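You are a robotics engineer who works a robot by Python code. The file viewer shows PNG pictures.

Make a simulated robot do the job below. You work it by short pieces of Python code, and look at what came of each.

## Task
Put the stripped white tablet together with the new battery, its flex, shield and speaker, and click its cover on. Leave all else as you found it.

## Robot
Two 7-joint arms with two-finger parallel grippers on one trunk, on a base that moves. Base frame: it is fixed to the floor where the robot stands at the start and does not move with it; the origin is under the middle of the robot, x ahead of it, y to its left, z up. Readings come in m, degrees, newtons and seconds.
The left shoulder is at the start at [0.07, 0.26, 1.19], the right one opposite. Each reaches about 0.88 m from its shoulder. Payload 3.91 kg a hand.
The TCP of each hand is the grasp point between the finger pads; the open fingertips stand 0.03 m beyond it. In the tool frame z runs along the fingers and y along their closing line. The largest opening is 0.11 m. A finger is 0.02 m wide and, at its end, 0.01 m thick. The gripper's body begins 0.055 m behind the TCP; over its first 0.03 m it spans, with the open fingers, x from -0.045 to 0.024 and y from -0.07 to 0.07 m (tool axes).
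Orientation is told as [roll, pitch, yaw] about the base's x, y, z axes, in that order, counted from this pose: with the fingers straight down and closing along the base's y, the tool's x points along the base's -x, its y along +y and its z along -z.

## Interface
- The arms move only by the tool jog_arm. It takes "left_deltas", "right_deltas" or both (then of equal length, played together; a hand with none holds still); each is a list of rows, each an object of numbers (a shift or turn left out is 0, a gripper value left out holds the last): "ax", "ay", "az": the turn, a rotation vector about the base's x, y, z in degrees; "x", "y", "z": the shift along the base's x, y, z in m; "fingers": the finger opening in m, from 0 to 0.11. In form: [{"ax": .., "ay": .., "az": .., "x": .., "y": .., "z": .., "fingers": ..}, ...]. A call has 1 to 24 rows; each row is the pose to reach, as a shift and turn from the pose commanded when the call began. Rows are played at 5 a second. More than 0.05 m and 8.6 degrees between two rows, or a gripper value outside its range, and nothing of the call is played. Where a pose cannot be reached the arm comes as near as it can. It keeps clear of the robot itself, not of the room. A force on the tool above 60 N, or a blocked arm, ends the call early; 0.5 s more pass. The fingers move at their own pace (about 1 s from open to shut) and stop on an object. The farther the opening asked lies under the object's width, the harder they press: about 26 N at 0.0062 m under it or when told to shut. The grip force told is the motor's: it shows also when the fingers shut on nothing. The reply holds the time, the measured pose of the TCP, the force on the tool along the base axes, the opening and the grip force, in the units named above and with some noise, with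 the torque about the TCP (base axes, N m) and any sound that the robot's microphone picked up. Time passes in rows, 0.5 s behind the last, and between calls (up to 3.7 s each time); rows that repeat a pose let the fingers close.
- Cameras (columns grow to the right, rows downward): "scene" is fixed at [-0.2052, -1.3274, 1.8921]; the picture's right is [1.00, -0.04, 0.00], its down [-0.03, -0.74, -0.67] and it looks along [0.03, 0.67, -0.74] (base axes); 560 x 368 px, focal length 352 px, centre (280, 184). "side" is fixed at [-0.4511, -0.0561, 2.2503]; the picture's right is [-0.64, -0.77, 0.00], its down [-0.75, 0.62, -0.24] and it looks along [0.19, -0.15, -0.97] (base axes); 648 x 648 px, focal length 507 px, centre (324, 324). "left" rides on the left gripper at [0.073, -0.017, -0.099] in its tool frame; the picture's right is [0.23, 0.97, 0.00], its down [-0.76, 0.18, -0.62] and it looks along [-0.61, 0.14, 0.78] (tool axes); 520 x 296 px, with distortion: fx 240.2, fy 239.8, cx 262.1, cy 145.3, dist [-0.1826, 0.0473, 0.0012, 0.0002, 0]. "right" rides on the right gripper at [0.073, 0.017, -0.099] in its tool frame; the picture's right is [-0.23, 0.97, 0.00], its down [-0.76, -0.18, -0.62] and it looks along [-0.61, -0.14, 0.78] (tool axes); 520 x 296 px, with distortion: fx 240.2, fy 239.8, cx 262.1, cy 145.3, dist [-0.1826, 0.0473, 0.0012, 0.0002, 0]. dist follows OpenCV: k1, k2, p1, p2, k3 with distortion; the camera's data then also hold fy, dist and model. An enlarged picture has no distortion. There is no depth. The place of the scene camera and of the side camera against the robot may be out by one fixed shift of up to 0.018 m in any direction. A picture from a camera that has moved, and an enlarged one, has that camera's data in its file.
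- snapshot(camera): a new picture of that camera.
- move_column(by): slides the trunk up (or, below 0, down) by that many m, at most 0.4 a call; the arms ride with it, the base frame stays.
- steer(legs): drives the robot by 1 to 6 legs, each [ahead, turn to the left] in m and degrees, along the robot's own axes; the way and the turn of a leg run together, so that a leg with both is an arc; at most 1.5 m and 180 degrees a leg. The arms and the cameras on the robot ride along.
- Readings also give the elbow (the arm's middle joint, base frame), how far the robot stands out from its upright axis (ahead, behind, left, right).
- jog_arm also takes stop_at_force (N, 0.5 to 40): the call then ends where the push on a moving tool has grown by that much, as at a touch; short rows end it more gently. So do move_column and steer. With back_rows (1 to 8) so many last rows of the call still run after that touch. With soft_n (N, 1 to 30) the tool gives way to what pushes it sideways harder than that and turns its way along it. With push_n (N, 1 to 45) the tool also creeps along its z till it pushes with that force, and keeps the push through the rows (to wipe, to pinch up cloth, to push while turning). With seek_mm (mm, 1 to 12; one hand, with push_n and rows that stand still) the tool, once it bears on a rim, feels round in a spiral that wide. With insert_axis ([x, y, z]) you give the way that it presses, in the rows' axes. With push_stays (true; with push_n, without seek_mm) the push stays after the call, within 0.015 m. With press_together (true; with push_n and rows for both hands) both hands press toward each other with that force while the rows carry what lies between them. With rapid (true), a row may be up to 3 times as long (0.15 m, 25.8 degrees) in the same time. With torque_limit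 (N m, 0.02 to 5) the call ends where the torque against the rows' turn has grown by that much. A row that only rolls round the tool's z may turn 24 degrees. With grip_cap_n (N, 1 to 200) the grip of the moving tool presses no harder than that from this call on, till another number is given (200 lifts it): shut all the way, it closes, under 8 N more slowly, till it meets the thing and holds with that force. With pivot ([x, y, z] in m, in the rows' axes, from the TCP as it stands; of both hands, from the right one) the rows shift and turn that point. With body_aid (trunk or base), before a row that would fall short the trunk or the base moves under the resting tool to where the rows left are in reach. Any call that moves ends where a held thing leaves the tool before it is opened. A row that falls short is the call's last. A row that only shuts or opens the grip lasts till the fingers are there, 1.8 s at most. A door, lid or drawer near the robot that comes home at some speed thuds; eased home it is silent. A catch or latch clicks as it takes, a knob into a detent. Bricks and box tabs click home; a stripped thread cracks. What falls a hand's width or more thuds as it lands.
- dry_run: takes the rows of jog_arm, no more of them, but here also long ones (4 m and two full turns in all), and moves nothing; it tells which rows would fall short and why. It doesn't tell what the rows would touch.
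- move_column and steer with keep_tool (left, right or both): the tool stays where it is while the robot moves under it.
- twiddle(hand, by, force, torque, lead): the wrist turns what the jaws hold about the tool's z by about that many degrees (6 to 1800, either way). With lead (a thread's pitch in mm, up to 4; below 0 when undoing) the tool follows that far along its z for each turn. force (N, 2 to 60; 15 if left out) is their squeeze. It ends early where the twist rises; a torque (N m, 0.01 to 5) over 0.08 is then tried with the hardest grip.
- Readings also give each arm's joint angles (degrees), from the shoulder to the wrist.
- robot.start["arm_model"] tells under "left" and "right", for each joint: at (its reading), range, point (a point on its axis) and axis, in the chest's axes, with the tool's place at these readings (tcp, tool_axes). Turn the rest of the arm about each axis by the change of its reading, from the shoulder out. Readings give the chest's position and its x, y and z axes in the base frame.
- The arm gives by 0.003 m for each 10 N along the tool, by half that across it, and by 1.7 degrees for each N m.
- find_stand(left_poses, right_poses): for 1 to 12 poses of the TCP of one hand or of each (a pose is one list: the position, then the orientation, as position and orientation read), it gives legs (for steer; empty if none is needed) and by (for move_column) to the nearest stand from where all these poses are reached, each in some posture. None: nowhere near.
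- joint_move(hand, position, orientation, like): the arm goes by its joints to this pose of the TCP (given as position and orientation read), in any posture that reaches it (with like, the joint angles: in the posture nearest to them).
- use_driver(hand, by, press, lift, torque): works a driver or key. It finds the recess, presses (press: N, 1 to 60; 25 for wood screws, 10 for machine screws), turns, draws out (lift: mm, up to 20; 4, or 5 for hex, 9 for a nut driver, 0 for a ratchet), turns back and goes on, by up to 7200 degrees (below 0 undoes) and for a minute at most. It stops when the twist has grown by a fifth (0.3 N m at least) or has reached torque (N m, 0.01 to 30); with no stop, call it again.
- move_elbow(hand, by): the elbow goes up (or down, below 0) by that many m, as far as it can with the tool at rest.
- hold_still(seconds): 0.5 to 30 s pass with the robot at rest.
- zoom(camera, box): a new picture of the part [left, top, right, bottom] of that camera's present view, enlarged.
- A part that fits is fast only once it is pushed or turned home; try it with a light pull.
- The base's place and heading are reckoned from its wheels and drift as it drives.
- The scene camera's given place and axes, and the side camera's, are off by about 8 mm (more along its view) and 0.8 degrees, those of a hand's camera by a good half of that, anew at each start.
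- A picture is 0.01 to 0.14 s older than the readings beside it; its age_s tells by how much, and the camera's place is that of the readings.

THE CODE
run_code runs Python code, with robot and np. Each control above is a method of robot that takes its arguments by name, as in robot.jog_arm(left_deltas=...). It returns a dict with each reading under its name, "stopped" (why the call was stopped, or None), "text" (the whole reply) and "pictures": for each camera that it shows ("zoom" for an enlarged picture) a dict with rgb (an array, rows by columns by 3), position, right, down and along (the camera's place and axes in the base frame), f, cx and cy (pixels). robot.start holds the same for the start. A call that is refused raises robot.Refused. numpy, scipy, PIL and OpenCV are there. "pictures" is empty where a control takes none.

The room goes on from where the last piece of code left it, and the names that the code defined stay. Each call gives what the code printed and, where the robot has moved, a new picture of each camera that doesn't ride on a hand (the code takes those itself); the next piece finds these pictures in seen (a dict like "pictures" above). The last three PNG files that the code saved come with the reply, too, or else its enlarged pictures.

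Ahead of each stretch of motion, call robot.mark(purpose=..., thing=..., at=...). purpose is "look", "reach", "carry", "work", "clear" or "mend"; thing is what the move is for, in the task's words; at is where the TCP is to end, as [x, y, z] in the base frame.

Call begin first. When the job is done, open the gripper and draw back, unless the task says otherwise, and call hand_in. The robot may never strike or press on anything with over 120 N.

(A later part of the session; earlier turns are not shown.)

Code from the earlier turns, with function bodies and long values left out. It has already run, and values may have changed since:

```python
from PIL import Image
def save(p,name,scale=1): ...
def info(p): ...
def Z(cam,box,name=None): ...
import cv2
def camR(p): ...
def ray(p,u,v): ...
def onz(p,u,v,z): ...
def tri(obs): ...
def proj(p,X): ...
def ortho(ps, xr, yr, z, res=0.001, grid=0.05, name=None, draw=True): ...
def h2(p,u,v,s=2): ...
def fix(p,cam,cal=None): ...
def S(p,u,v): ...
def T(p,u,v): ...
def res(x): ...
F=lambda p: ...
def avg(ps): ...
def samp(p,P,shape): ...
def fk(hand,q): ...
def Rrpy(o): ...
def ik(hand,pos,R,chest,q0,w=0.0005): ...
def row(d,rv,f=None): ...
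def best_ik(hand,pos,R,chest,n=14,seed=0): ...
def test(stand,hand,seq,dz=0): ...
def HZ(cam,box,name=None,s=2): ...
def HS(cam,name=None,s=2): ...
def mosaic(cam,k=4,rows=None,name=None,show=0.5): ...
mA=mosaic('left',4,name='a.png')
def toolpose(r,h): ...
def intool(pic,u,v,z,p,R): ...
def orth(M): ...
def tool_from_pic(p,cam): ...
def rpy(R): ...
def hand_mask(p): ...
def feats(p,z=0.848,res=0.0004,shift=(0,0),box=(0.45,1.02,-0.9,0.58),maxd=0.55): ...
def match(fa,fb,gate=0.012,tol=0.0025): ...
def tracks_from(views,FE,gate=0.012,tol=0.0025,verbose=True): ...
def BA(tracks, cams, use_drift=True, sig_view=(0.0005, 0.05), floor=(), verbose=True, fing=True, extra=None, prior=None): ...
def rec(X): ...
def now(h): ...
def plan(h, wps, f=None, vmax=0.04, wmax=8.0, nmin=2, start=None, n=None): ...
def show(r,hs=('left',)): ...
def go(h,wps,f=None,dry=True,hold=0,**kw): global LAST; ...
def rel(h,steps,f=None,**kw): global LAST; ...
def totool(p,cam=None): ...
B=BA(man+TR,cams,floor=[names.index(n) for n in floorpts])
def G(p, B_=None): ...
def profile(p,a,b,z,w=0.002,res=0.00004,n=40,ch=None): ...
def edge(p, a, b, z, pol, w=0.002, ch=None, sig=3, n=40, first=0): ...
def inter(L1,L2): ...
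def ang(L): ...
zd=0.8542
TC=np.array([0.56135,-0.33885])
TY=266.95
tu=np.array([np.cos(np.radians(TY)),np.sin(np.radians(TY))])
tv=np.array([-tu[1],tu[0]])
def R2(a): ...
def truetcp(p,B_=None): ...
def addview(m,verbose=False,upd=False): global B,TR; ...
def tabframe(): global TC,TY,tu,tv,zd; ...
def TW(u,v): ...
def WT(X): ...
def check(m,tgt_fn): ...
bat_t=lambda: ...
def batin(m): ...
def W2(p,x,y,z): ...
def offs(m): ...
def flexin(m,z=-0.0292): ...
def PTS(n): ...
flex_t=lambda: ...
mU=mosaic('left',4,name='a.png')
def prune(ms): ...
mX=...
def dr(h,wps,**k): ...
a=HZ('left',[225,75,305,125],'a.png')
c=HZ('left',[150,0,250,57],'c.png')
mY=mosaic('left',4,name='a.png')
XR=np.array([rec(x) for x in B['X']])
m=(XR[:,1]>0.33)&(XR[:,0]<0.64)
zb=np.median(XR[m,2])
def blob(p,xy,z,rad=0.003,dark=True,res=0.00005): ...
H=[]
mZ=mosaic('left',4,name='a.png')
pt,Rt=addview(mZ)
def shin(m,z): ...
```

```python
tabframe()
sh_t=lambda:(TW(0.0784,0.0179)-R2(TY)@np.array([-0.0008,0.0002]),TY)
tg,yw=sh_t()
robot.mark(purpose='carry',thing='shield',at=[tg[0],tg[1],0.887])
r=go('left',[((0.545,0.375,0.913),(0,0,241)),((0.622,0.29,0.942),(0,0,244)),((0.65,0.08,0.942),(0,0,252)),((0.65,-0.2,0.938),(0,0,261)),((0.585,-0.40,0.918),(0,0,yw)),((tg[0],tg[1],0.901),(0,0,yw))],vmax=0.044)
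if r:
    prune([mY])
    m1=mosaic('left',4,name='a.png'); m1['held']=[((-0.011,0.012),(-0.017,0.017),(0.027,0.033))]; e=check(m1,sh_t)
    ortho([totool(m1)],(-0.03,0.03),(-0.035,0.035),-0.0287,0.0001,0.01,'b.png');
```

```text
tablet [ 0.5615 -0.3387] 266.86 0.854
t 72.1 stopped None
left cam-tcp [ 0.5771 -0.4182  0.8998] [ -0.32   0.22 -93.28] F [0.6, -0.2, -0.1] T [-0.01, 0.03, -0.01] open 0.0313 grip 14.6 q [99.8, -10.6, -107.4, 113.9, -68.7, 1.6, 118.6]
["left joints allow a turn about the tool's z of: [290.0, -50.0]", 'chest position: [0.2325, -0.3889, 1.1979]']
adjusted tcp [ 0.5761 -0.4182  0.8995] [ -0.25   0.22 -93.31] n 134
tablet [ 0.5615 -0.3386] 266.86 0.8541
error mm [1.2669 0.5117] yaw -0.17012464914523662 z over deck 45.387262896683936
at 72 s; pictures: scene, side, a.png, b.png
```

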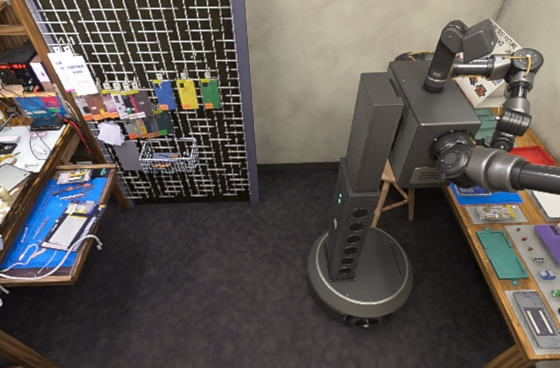

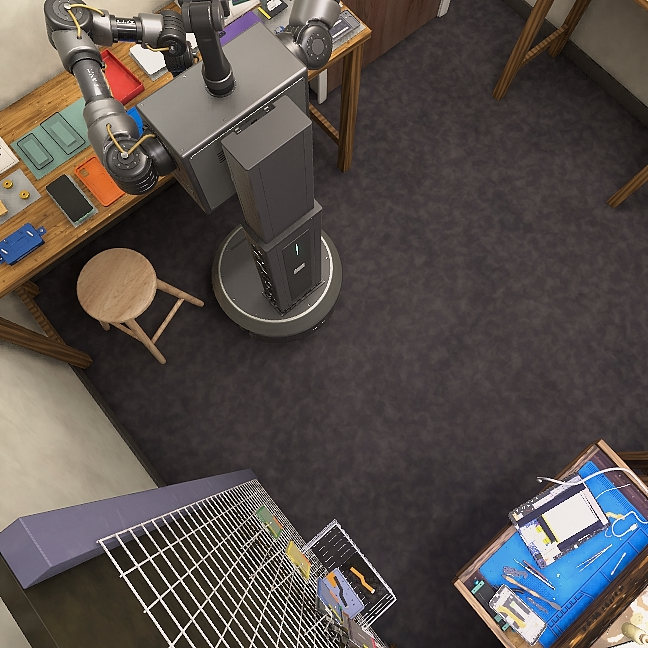

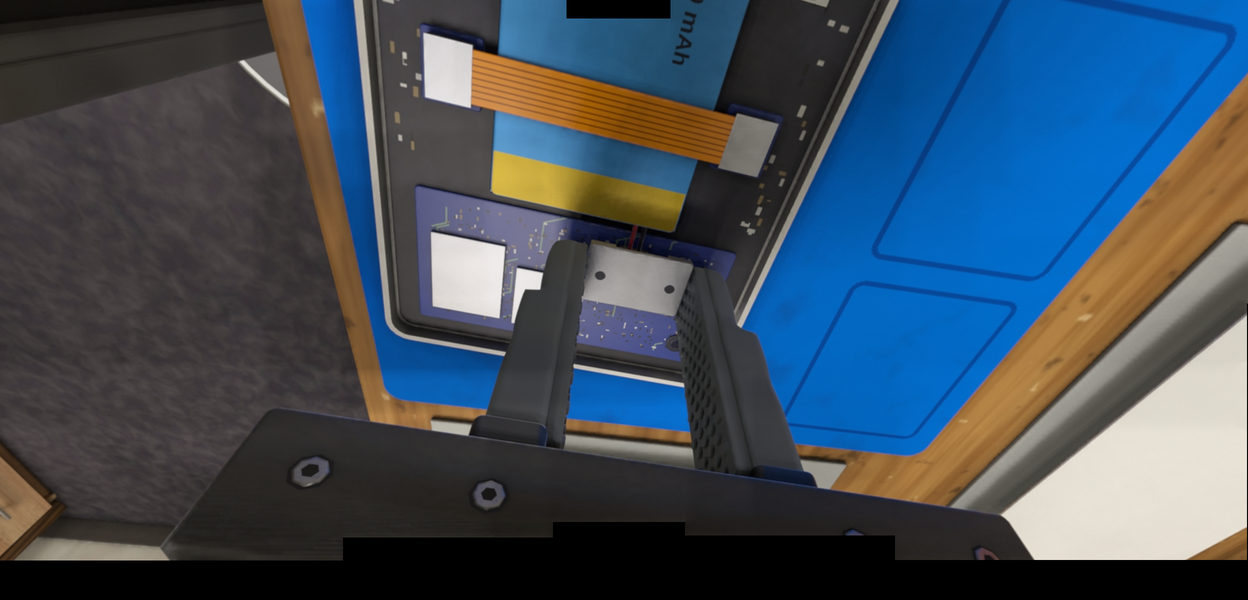

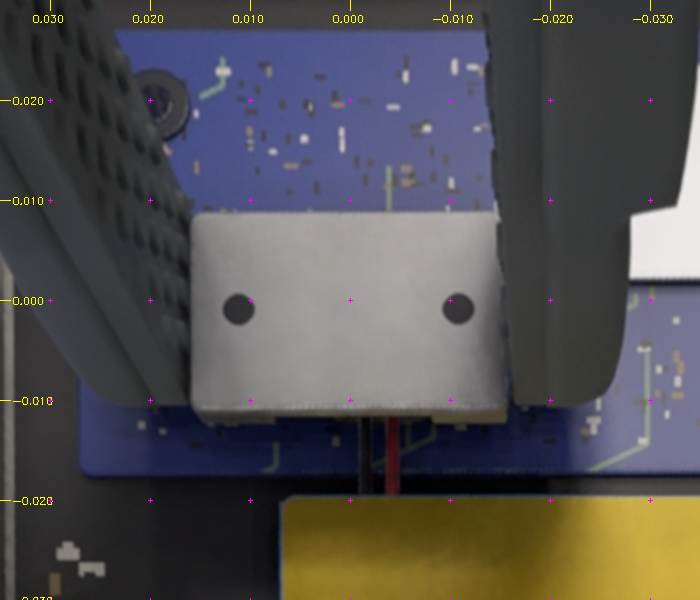

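```python
def tortho(p,ur,vr,z,res,name,grid=0.01):
    # top view in the tablet's frame: up = +u (head), left = +v
    q=dict(p); M=np.array([[tu[0],tu[1],0],[tv[0],tv[1],0],[0,0,1]])
    q['position']=M@(np.array(p['position'])-np.r_[TC,0]); q['right'],q['down'],q['along']=(M@camR(p)).T
    return ortho([q],ur,vr,z,res,grid,name)
A=tortho(G(mA),(0.06,0.10),(-0.01,0.045),zd+0.0012,0.0001,None); Bm=tortho(G(mU),(0.06,0.10),(-0.01,0.045),zd+0.003,0.0001,None)
Image.fromarray(np.hstack([A,Bm])).save('b.png')
r=rel('left',[(-0.9,-0.4,-4,0,0,0.15),(-1.2,-0.5,-8,0,0,0.15),(-1.2,-0.5,-10,0,0,0.15)])
m2=mosaic('left',4); m2['held']=m1['held']; e=check(m2,sh_t)
a=HZ('left',[215,80,315,137],'a.png')
```

```text
t 73.0 stopped None
left cam-tcp [ 0.574  -0.4192  0.8915] [ -0.31   0.36 -92.85] F [0.1, 0.3, 0.1] T [-0.02, -0.06, -0.01] open 0.0313 grip 15.0 q [98.7, -11.1, -108.1, 113.2, -68.5, 0.6, 118.8]
["left joints allow a turn about the tool's z of: [290.0, -50.0]", 'chest position: [0.2324, -0.3889, 1.1979]']
adjusted tcp [ 0.575  -0.4199  0.8913] [ -0.28   0.27 -92.85] n 172
tablet [ 0.5615 -0.3387] 266.86 0.8541
error mm [ 0.1328 -1.1919] yaw 0.2836403015382416 z over deck 37.161148990004335
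at 73 s; pictures: scene, side, b.png, a.png
```

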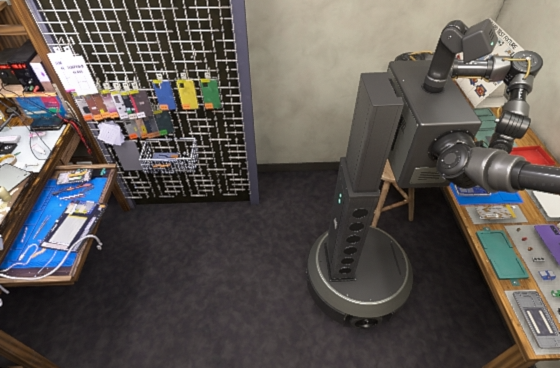

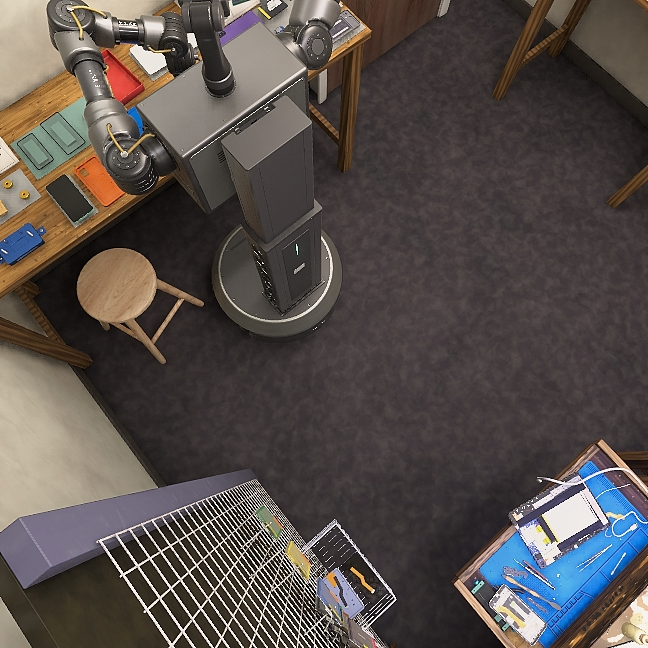

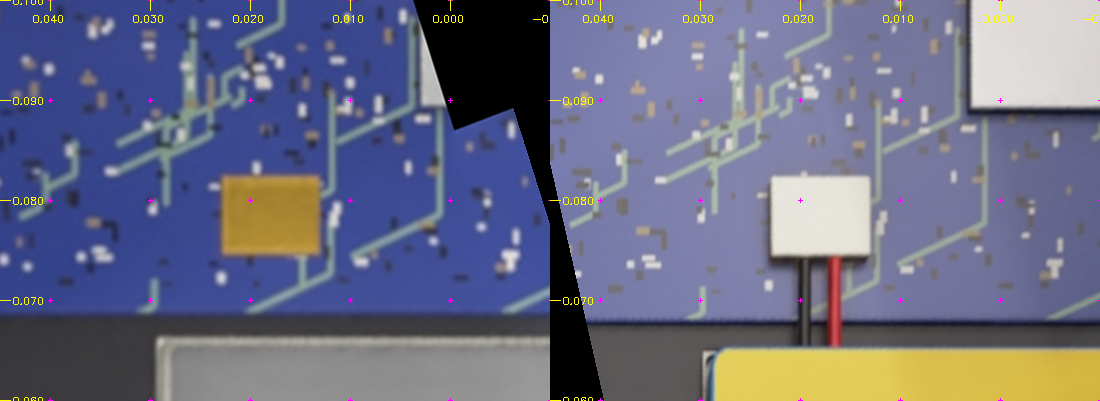

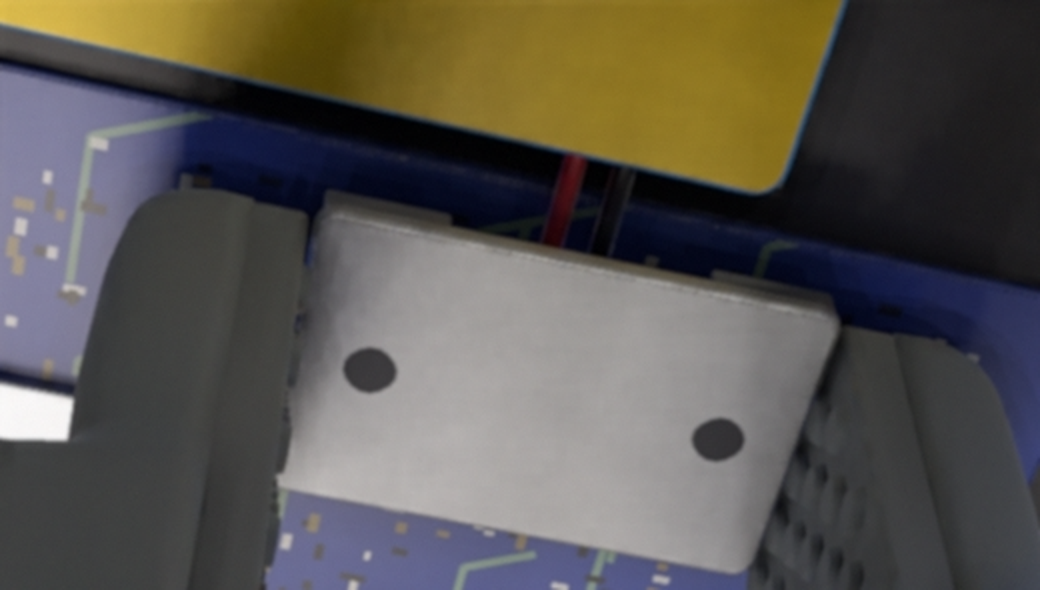

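```python
r=rel('left',[(-0.1,0.8,-1.3,0,0,-0.15),(-0.1,1.1,-2.8,0,0,-0.2)])
m3=mosaic('left',4); m3['held']=m1['held']; prune([m2]); e=check(m3,sh_t)
a=HZ('left',[215,80,315,137],'a.png')
```

```text
t 73.7 stopped None
left cam-tcp [ 0.5748 -0.4171  0.8882] [ -0.21   0.17 -92.87] F [0.9, -0.7, 0.0] T [-0.02, 0.01, 0.02] open 0.0313 grip 14.4 q [98.4, -11.0, -108.5, 113.1, -68.4, 0.2, 118.6]
["left joints allow a turn about the tool's z of: [290.0, -50.0]", 'chest position: [0.2324, -0.3889, 1.1979]']
adjusted tcp [ 0.5753 -0.4189  0.8883] [ -0.23   0.15 -92.85] n 163
tablet [ 0.5616 -0.3387] 266.87 0.8539
error mm [ 0.331  -0.2149] yaw 0.28433596658862825 z over deck 34.34226006057117
at 74 s; pictures: scene, side, a.png
```

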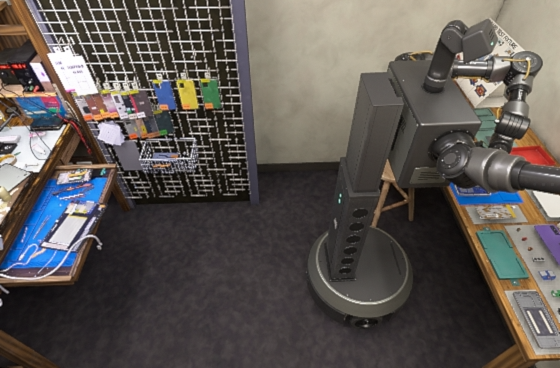

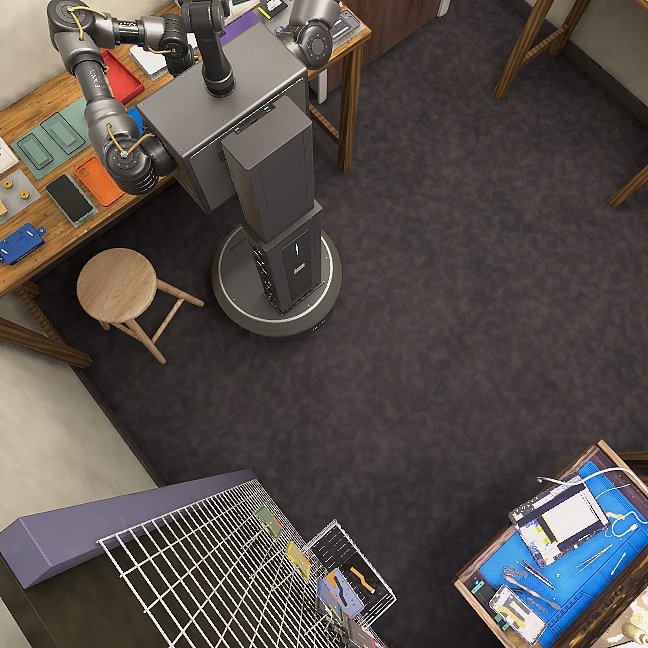

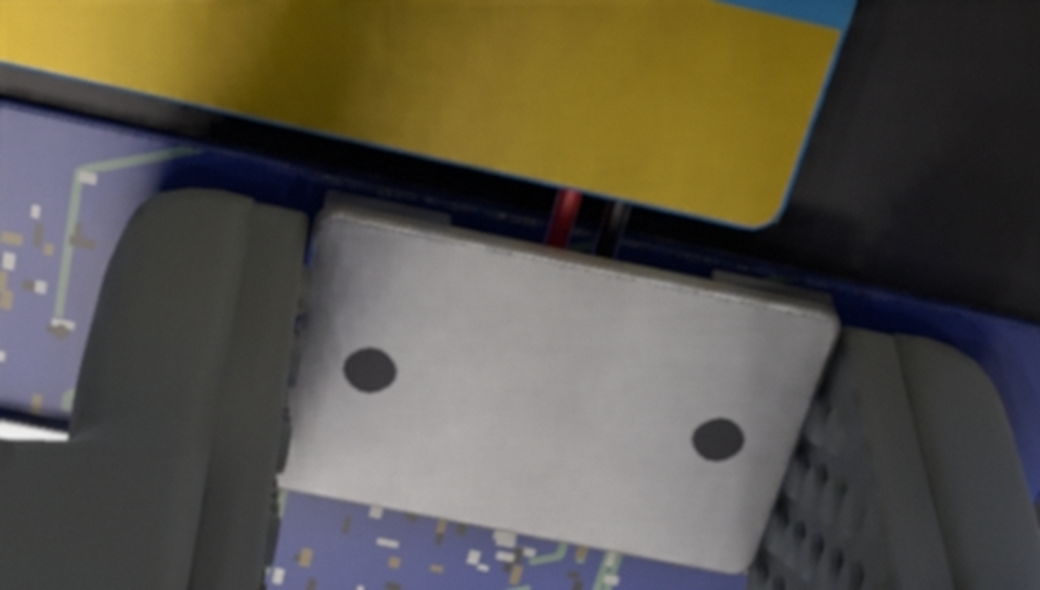

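```python
robot.mark(purpose='work',thing='shield',at=[0.575,-0.4187,0.8865])
r=rel('left',[(-0.25,0.1,-z,0,0,-0.1) for z in (0.6,1.3,2.0,2.7,3.4,4.1,4.8,5.5,6.2)],stop_at_force=10)
m4=mosaic('left',4); m4['held']=m1['held']; prune([m3]); e=check(m4,sh_t)
a=HZ('left',[215,80,315,137],'a.png')
```

```text
t 75.8 stopped stopped in row 8 (left hand): the force on the tool changed by as much as was asked; the commanded pose now lies on the row's line, as far along as the tool got
left cam-tcp [ 0.5746 -0.4181  0.8888] [ -0.19   0.35 -93.38] F [0.3, 0.0, 1.1] T [-0.03, 0.03, -0.02] open 0.0313 grip 14.4 q [98.3, -11.1, -108.4, 113.2, -68.5, 0.2, 118.3]
["left joints allow a turn about the tool's z of: [290.0, -50.0]", 'chest position: [0.2322, -0.3889, 1.1978]', "stopped in row 8 (left hand): the force on the tool changed by as much as was asked; the commanded pose now lies on the row's line, as far along as the tool got"]
adjusted tcp [ 0.5742 -0.4192  0.888 ] [ -0.25   0.24 -93.34] n 161
tablet [ 0.5615 -0.3386] 266.87 0.8541
error mm [-0.6913 -0.4825] yaw -0.20745366915286922 z over deck 33.98612531960721
at 76 s; pictures: scene, side, a.png
```

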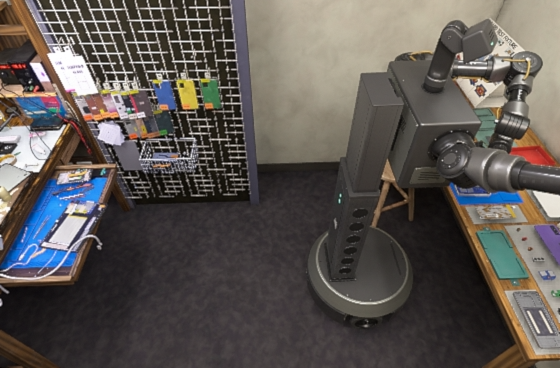

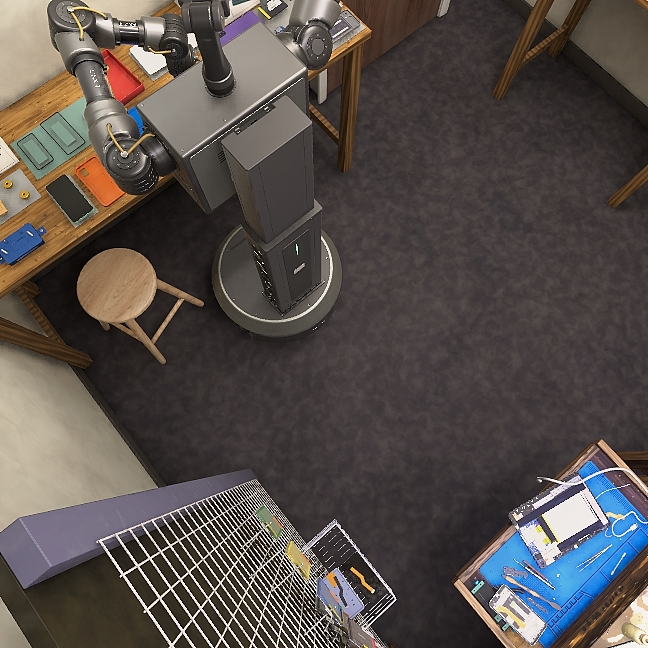

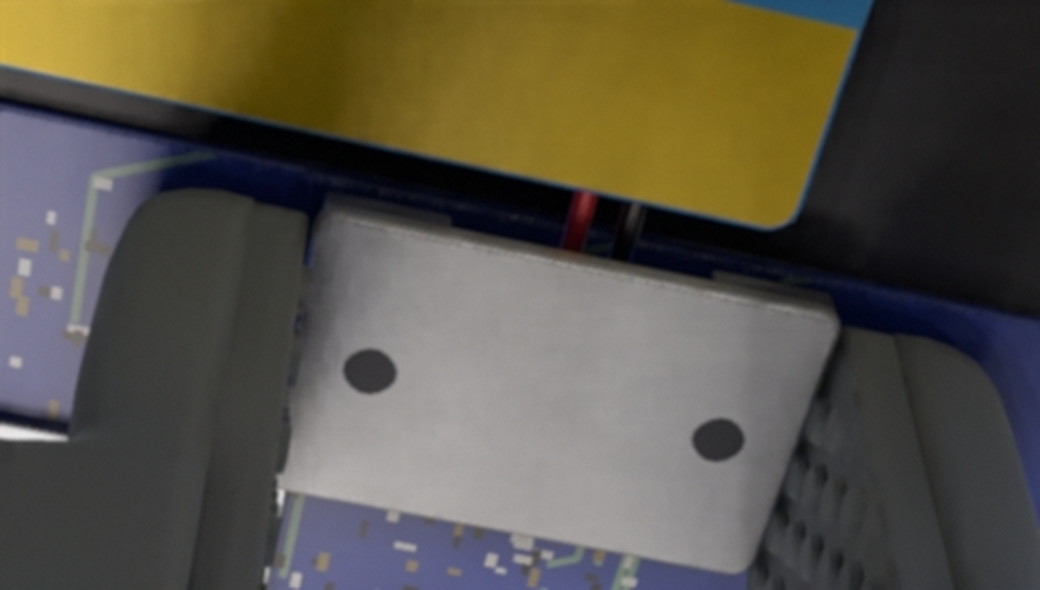

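```python
r=rel('left',[(0.4,0.6,0.5),(0.7,1.2,0.5)]+[(0.7,1.2,-z) for z in (0.3,1.0,1.7,2.4,3.1,3.8,4.5,5.2,5.9)],stop_at_force=10)
m5=mosaic('left',4); m5['held']=m1['held']; prune([m4]); e=check(m5,sh_t)
a=HZ('left',[215,80,315,137],'a.png')
```

```text
t 78.3 stopped stopped in row 10 (left hand): the force on the tool changed by as much as was asked; the commanded pose now lies on the row's line, as far along as the tool got
left cam-tcp [ 0.5748 -0.4173  0.8886] [ -0.24   0.2  -93.33] F [0.3, 0.4, 1.8] T [0.03, 0.03, 0.05] open 0.0313 grip 14.2 q [98.3, -10.7, -108.4, 113.6, -68.6, 0.0, 118.2]
["left joints allow a turn about the tool's z of: [290.0, -50.0]", 'chest position: [0.2322, -0.3889, 1.1978]', "stopped in row 10 (left hand): the force on the tool changed by as much as was asked; the commanded pose now lies on the row's line, as far along as the tool got"]
adjusted tcp [ 0.5747 -0.4166  0.8882] [ -0.22   0.2  -93.32] n 152
tablet [ 0.5614 -0.3387] 266.87 0.8542
error mm [-0.1237  2.0739] yaw -0.18854321969672583 z over deck 33.99826023750907
at 78 s; pictures: scene, side, a.png
```

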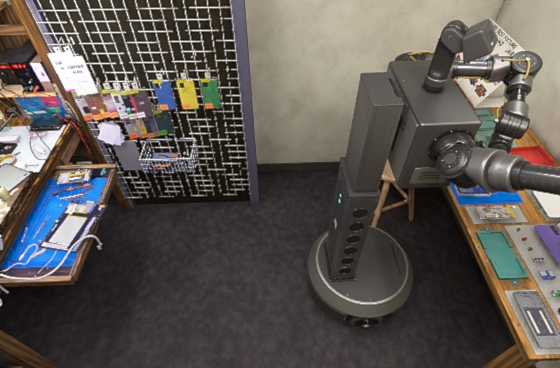

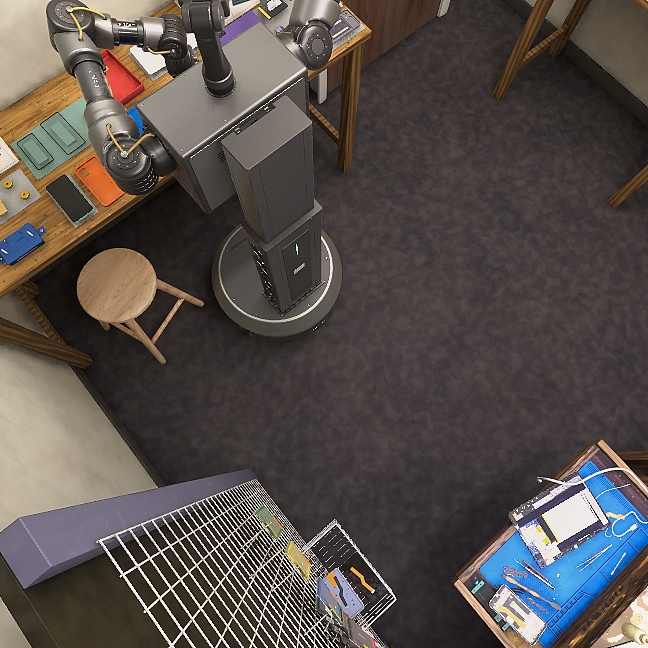

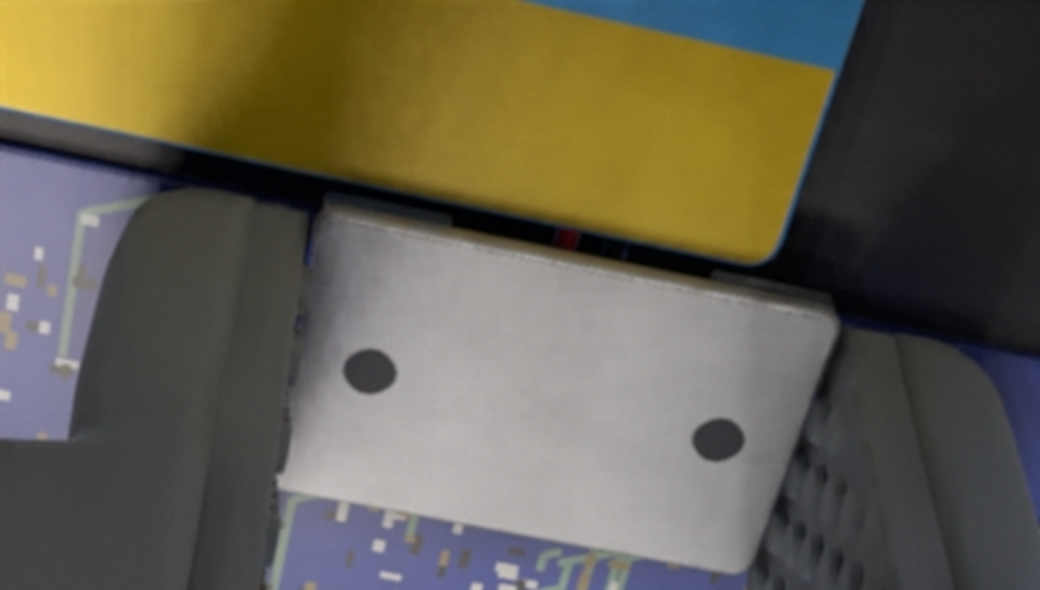

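```python
robot.mark(purpose='mend',thing='shield',at=[0.575,-0.4187,0.888])
r=rel('left',[(0.05,-0.5,0.9),(0.1,-1.5,0.9)])
m6=mosaic('left',4); m6['held']=m1['held']; prune([m5]); e=check(m6,sh_t)
a=HZ('left',[215,80,315,137],'a.png')
```

```text
t 79.0 stopped None
left cam-tcp [ 0.5741 -0.419   0.889 ] [ -0.36   0.33 -93.46] F [0.0, 0.0, 0.1] T [0.0, 0.06, 0.02] open 0.0313 grip 14.4 q [98.3, -11.1, -108.2, 113.1, -68.7, 0.3, 118.2]
["left joints allow a turn about the tool's z of: [290.0, -50.0]", 'chest position: [0.2323, -0.389, 1.1979]']
adjusted tcp [ 0.5747 -0.4196  0.8888] [ -0.27   0.25 -93.36] n 162
tablet [ 0.5615 -0.3386] 266.86 0.8541
error mm [-0.2057 -0.9656] yaw -0.22193434171401805 z over deck 34.768566814589065
at 79 s; pictures: scene, side, a.png
```

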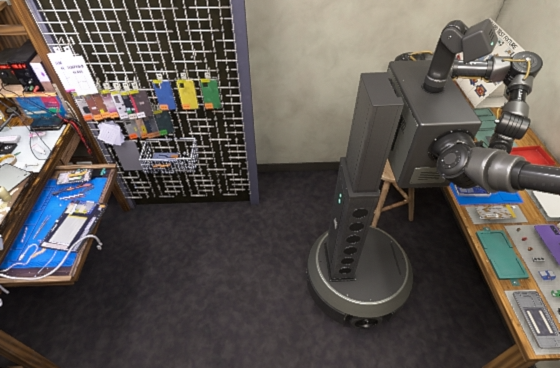

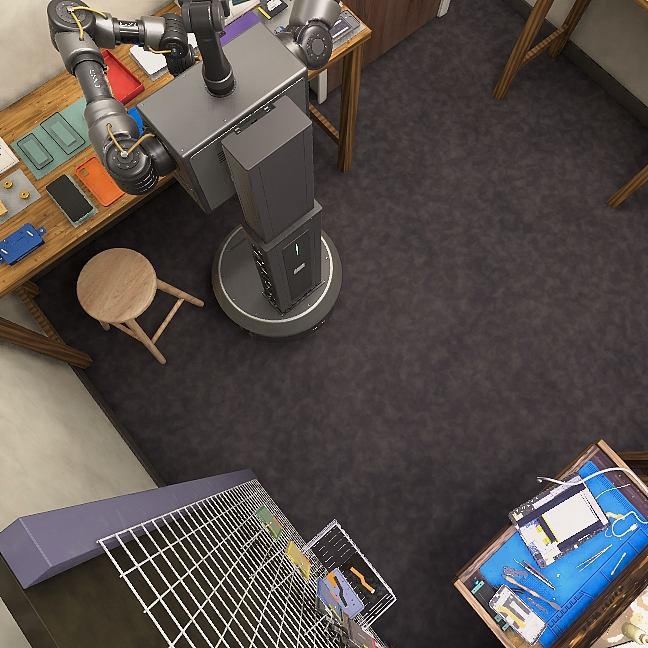

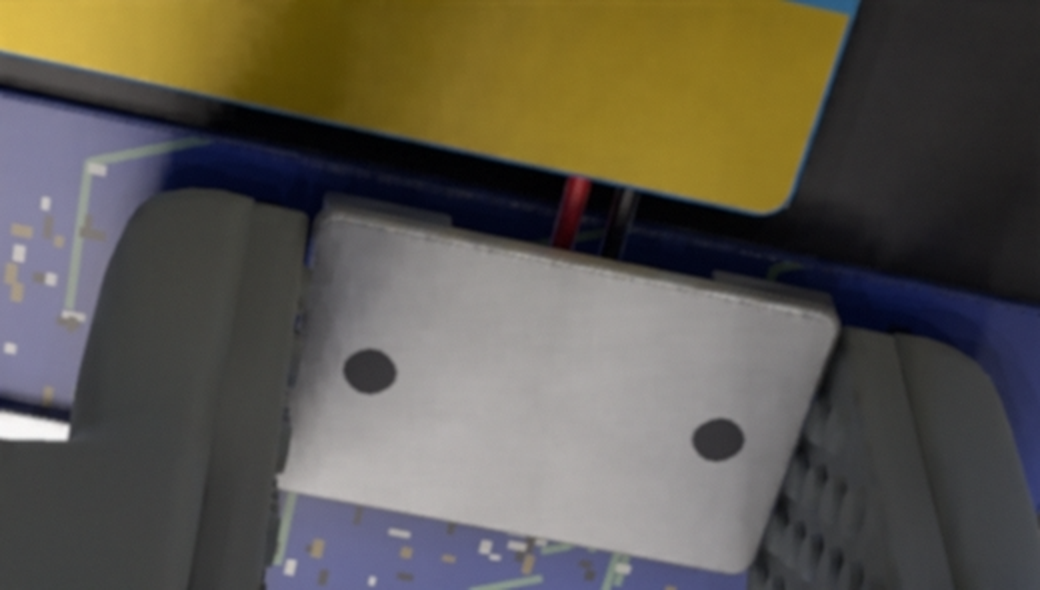

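```python
robot.mark(purpose='work',thing='shield',at=[0.575,-0.4187,0.887])
r=rel('left',[(0.1,0.6,0),(0.15,0.7,-0.6)])
m7=mosaic('left',4); m7['held']=m1['held']; prune([m6]); e=check(m7,sh_t)
if abs(e[1])<0.8:
    r=rel('left',[(0,0,0)]*6,push_n=16)
    m8=mosaic('left',4); m8['held']=m1['held']; prune([m7]); e=check(m8,sh_t)
a=HZ('left',[215,80,315,137],'a.png')
```

```text
t 79.7 stopped None
left cam-tcp [ 0.5745 -0.4177  0.8893] [ -0.32   0.26 -93.36] F [0.6, 0.3, 1.8] T [-0.03, 0.06, -0.02] open 0.0313 grip 14.4 q [98.2, -10.9, -108.3, 113.2, -68.6, 0.1, 118.1]
["left joints allow a turn about the tool's z of: [290.0, -50.0]", 'chest position: [0.2323, -0.3889, 1.198]']
adjusted tcp [ 0.5749 -0.4186  0.8882] [ -0.29   0.21 -93.32] n 161
tablet [ 0.5615 -0.3386] 266.86 0.8541
error mm [0.0489 0.1156] yaw -0.1816106417593346 z over deck 34.04749312633981
t 81.2 stopped None
left cam-tcp [ 0.5755 -0.4161  0.8889] [ -0.55   0.01 -93.22] F [0.5, -1.1, 17.7] T [-0.1, 0.28, -0.01] open 0.0313 grip 14.7 q [98.0, -10.6, -108.3, 113.0, -68.5, 0.1, 117.7]
["left joints allow a turn about the tool's z of: [290.0, -50.0]", 'chest position: [0.2314, -0.3887, 1.1992]']
adjusted tcp [ 0.5751 -0.4185  0.8875] [ -0.52  -0.07 -93.27] n 166
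tablet [ 0.5615 -0.3386] 266.86 0.854
error mm [0.2261 0.1866] yaw -0.12731792043473433 z over deck 33.4942461220179
at 81 s; pictures: scene, side, a.png
```

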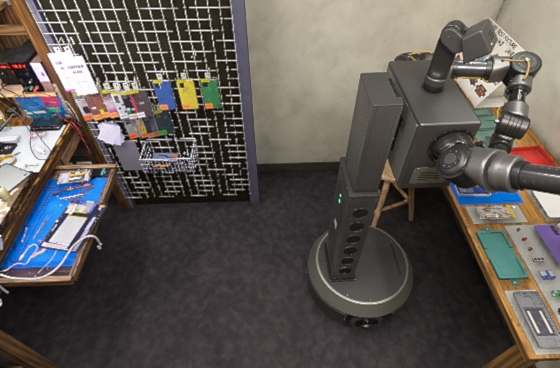

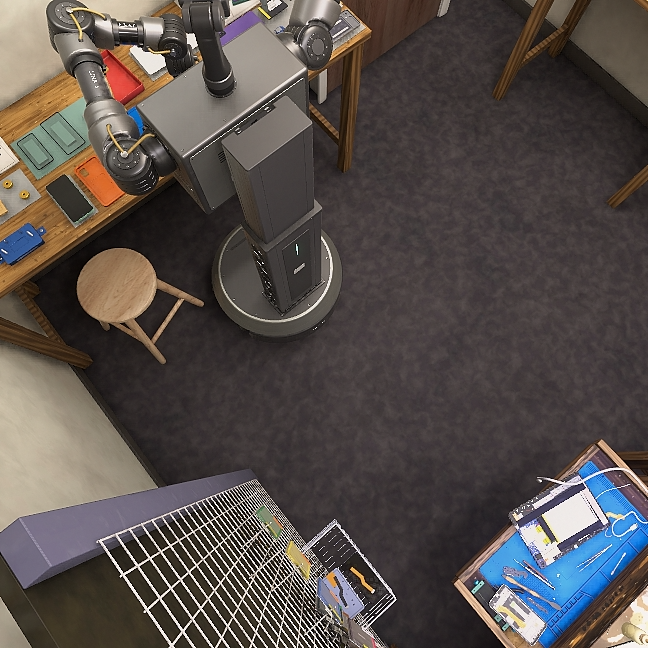

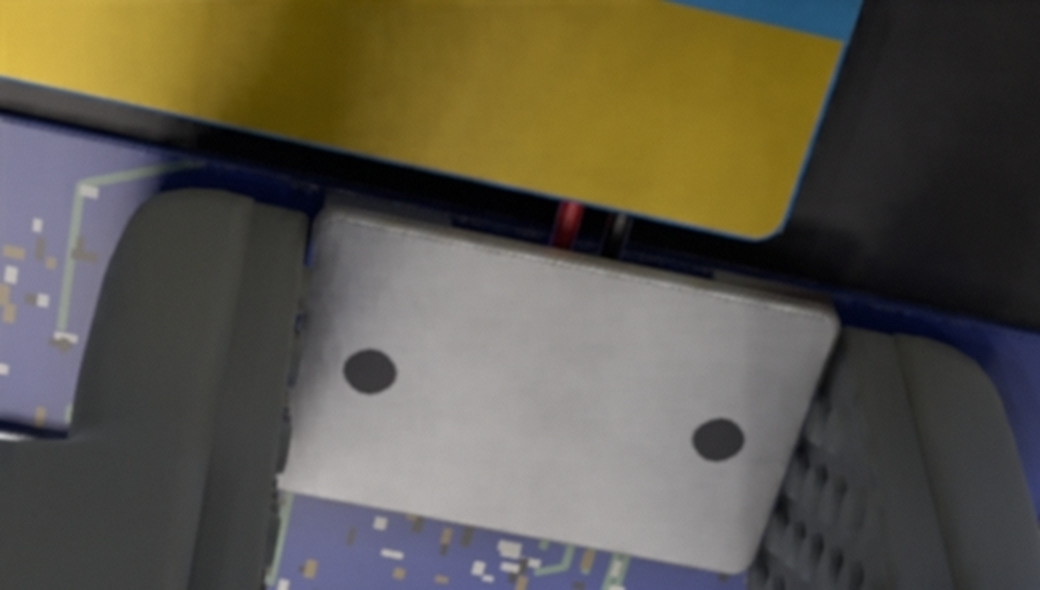

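```python
robot.mark(purpose='clear',thing='shield',at=[0.575,-0.4187,0.898])
r=rel('left',[(0,0,2.5,0,0,0,0.0275),(0,0,4.4,0,0,0,0.0275),(0,0,4.4,0,0,0,0.036),(0,0,9,0,0,0,0.036),(0,0,15,0,0,0,0.036)])
m9=mosaic('left',4); prune([m8]); pt,Rt=addview(m9); tabframe()
tortho(G(m9),(0.05,0.11),(-0.02,0.055),zd+0.0042,0.0001,'b.png')
a=HZ('left',[215,70,315,127],'a.png')
```

```text
t 82.8 stopped None
left cam-tcp [ 0.5727 -0.4181  0.897 ] [  0.06   0.35 -93.27] F [0.4, -0.6, 0.1] T [-0.01, 0.03, 0.01] open 0.0362 grip 0.2 q [99.1, -10.9, -107.3, 114.0, -69.3, 0.7, 119.1]
["left joints allow a turn about the tool's z of: [290.0, -50.0]", 'chest position: [0.2319, -0.3887, 1.1992]']
adjusted tcp [ 0.5735 -0.4192  0.8968] [  0.07   0.23 -93.28] n 206
tablet [ 0.5615 -0.3387] 266.86 0.8541
at 83 s; pictures: scene, side, b.png, a.png
```

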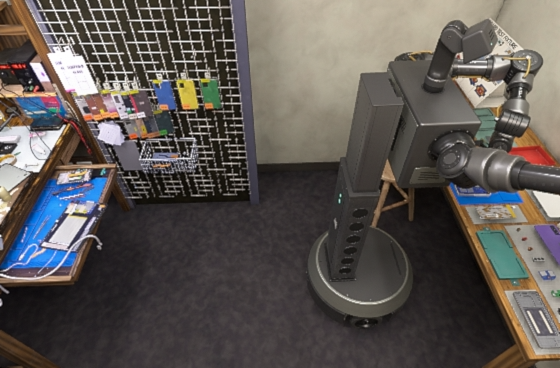

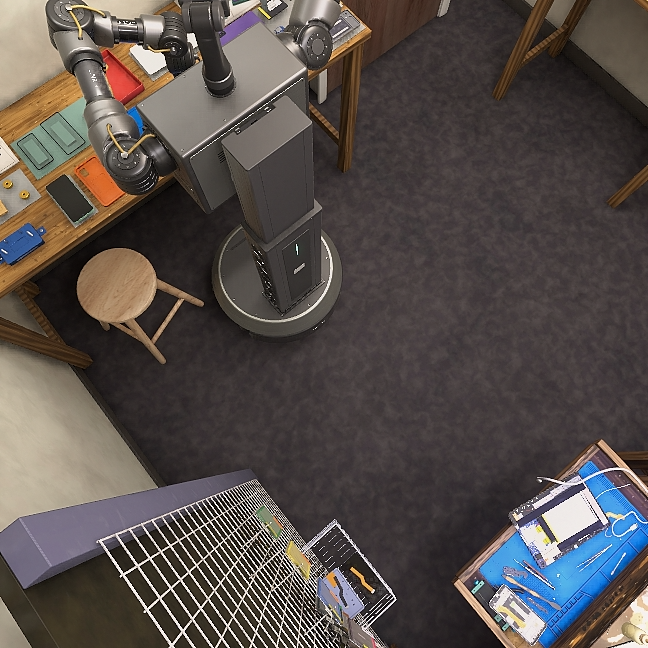

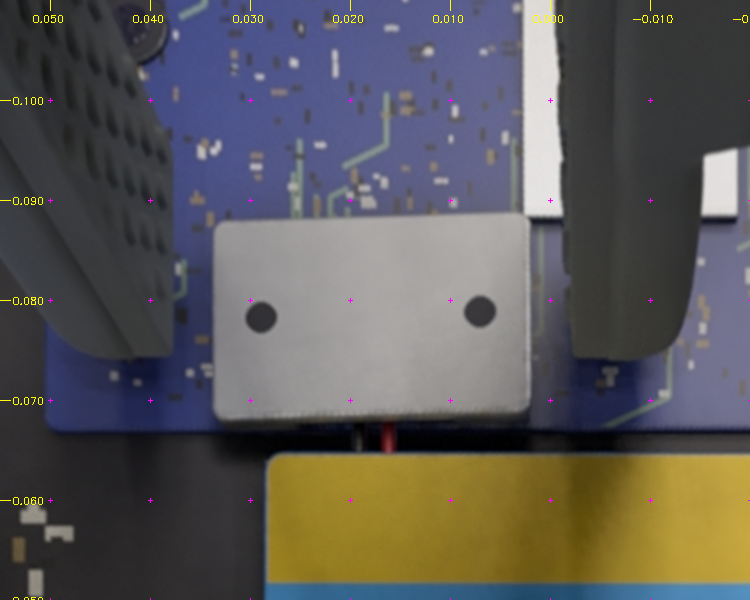

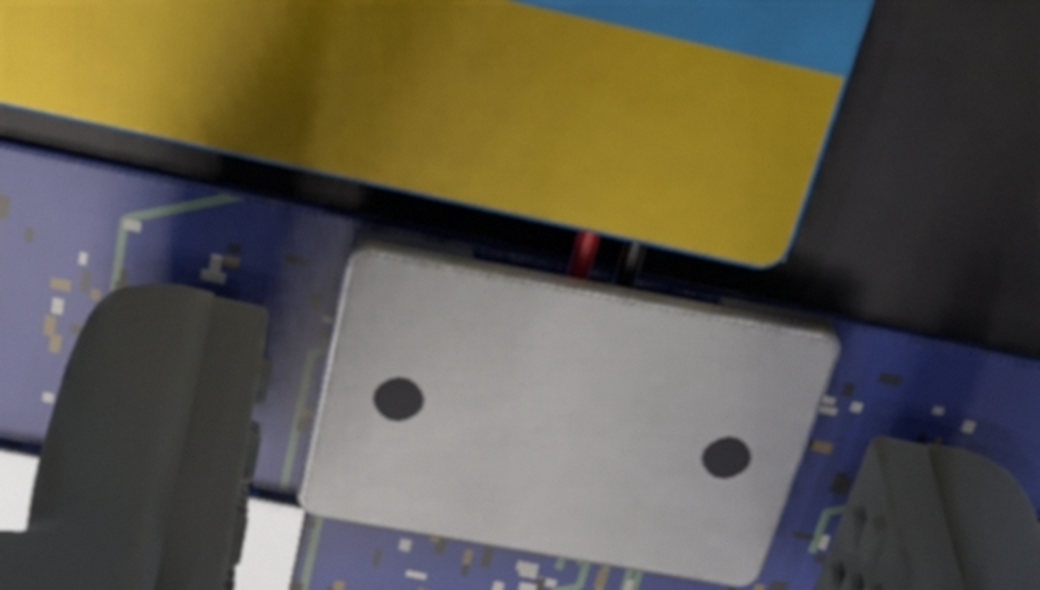

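```python
robot.mark(purpose='work',thing='shield',at=[0.575,-0.418,0.889])
d=(TW(0.0784,0.018)-pt[:2])*1e3; print(d)
r=rel('left',[(d[0]*0.5,d[1]*0.5,-1,0,0,0,0.018),(d[0]*0.8,d[1]*0.7,-3,0,0,0,0.0)]+[(d[0]*0.8,d[1]*0.7,-z,0,0,0,0.0) for z in (4.5,6,7,8,9,10,11,12,13,14)],stop_at_force=14)
m10=mosaic('left',4); pt,Rt=addview(m10); tabframe(); print(WT(pt)*1e3,(pt[2]-zd)*1e3)
tortho(G(m10),(0.05,0.11),(-0.02,0.055),zd+0.0042,0.0001,'b.png')
a=HZ('left',[215,70,315,127],'a.png')
```

```text
[1.7004 1.2243]
t 85.5 stopped stopped in row 11 (left hand): the force on the tool changed by as much as was asked; the commanded pose now lies on the row's line, as far along as the tool got
left cam-tcp [ 0.5766 -0.4177  0.8916] [  0.05   0.25 -93.35] F [-0.3, -0.6, 1.3] T [-0.03, -0.04, -0.01] open 0.0001 grip 19.4 q [98.3, -10.7, -107.9, 113.5, -69.2, 0.1, 118.3]
["left joints allow a turn about the tool's z of: [290.0, -50.0]", 'chest position: [0.2323, -0.3884, 1.199]', "stopped in row 11 (left hand): the force on the tool changed by as much as was asked; the commanded pose now lies on the row's line, as far along as the tool got"]
adjusted tcp [ 0.5756 -0.4178  0.8907] [  0.01   0.19 -93.3 ] n 188
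tablet [ 0.5615 -0.3386] 266.86 0.8542
[78.3254 18.398 ] 36.5125464274425
at 86 s; pictures: scene, side, b.png, a.png
```

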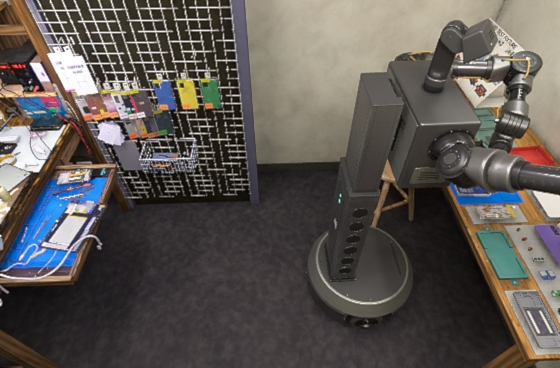

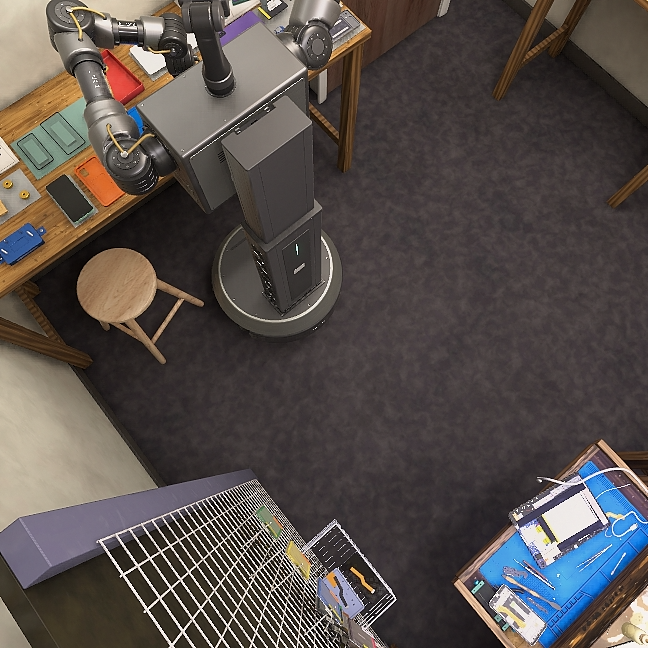

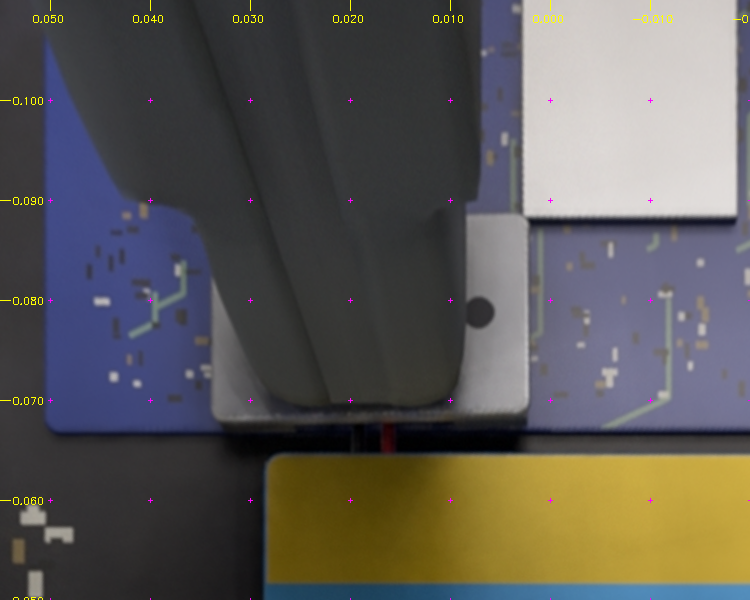

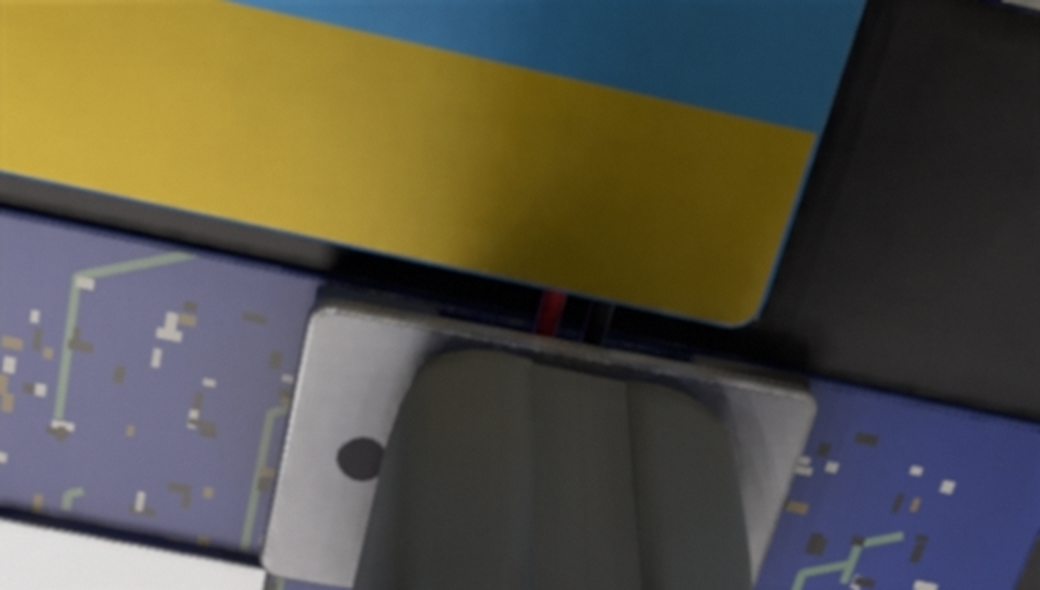

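```python
r=rel('left',[(0,0,0)]*7,push_n=24)
m11=mosaic('left',4); pt,Rt=addview(m11); tabframe(); print(WT(pt)*1e3,(pt[2]-zd)*1e3)
tortho(G(m11),(0.05,0.11),(-0.02,0.055),zd+0.0042,0.0001,'b.png')
a=HZ('left',[215,70,315,127],'a.png'); c=HZ('scene',[455,175,495,201],'c.png')
```

```text
t 87.0 stopped None
left cam-tcp [ 0.5754 -0.4176  0.8898] [  0.14   0.03 -93.34] F [1.4, 1.0, 25.0] T [-0.01, 0.07, -0.04] open 0.0001 grip 19.0 q [98.0, -10.6, -107.9, 113.3, -69.1, -0.3, 118.1]
["left joints allow a turn about the tool's z of: [290.0, -50.0]", 'chest position: [0.2307, -0.3898, 1.1987]']
adjusted tcp [ 0.5756 -0.4179  0.8898] [  0.11  -0.08 -93.29] n 207
tablet [ 0.5615 -0.3386] 266.86 0.8542
[78.4173 18.4413] 35.60688756936714
at 87 s; pictures: scene, side, b.png, a.png, c.png
```

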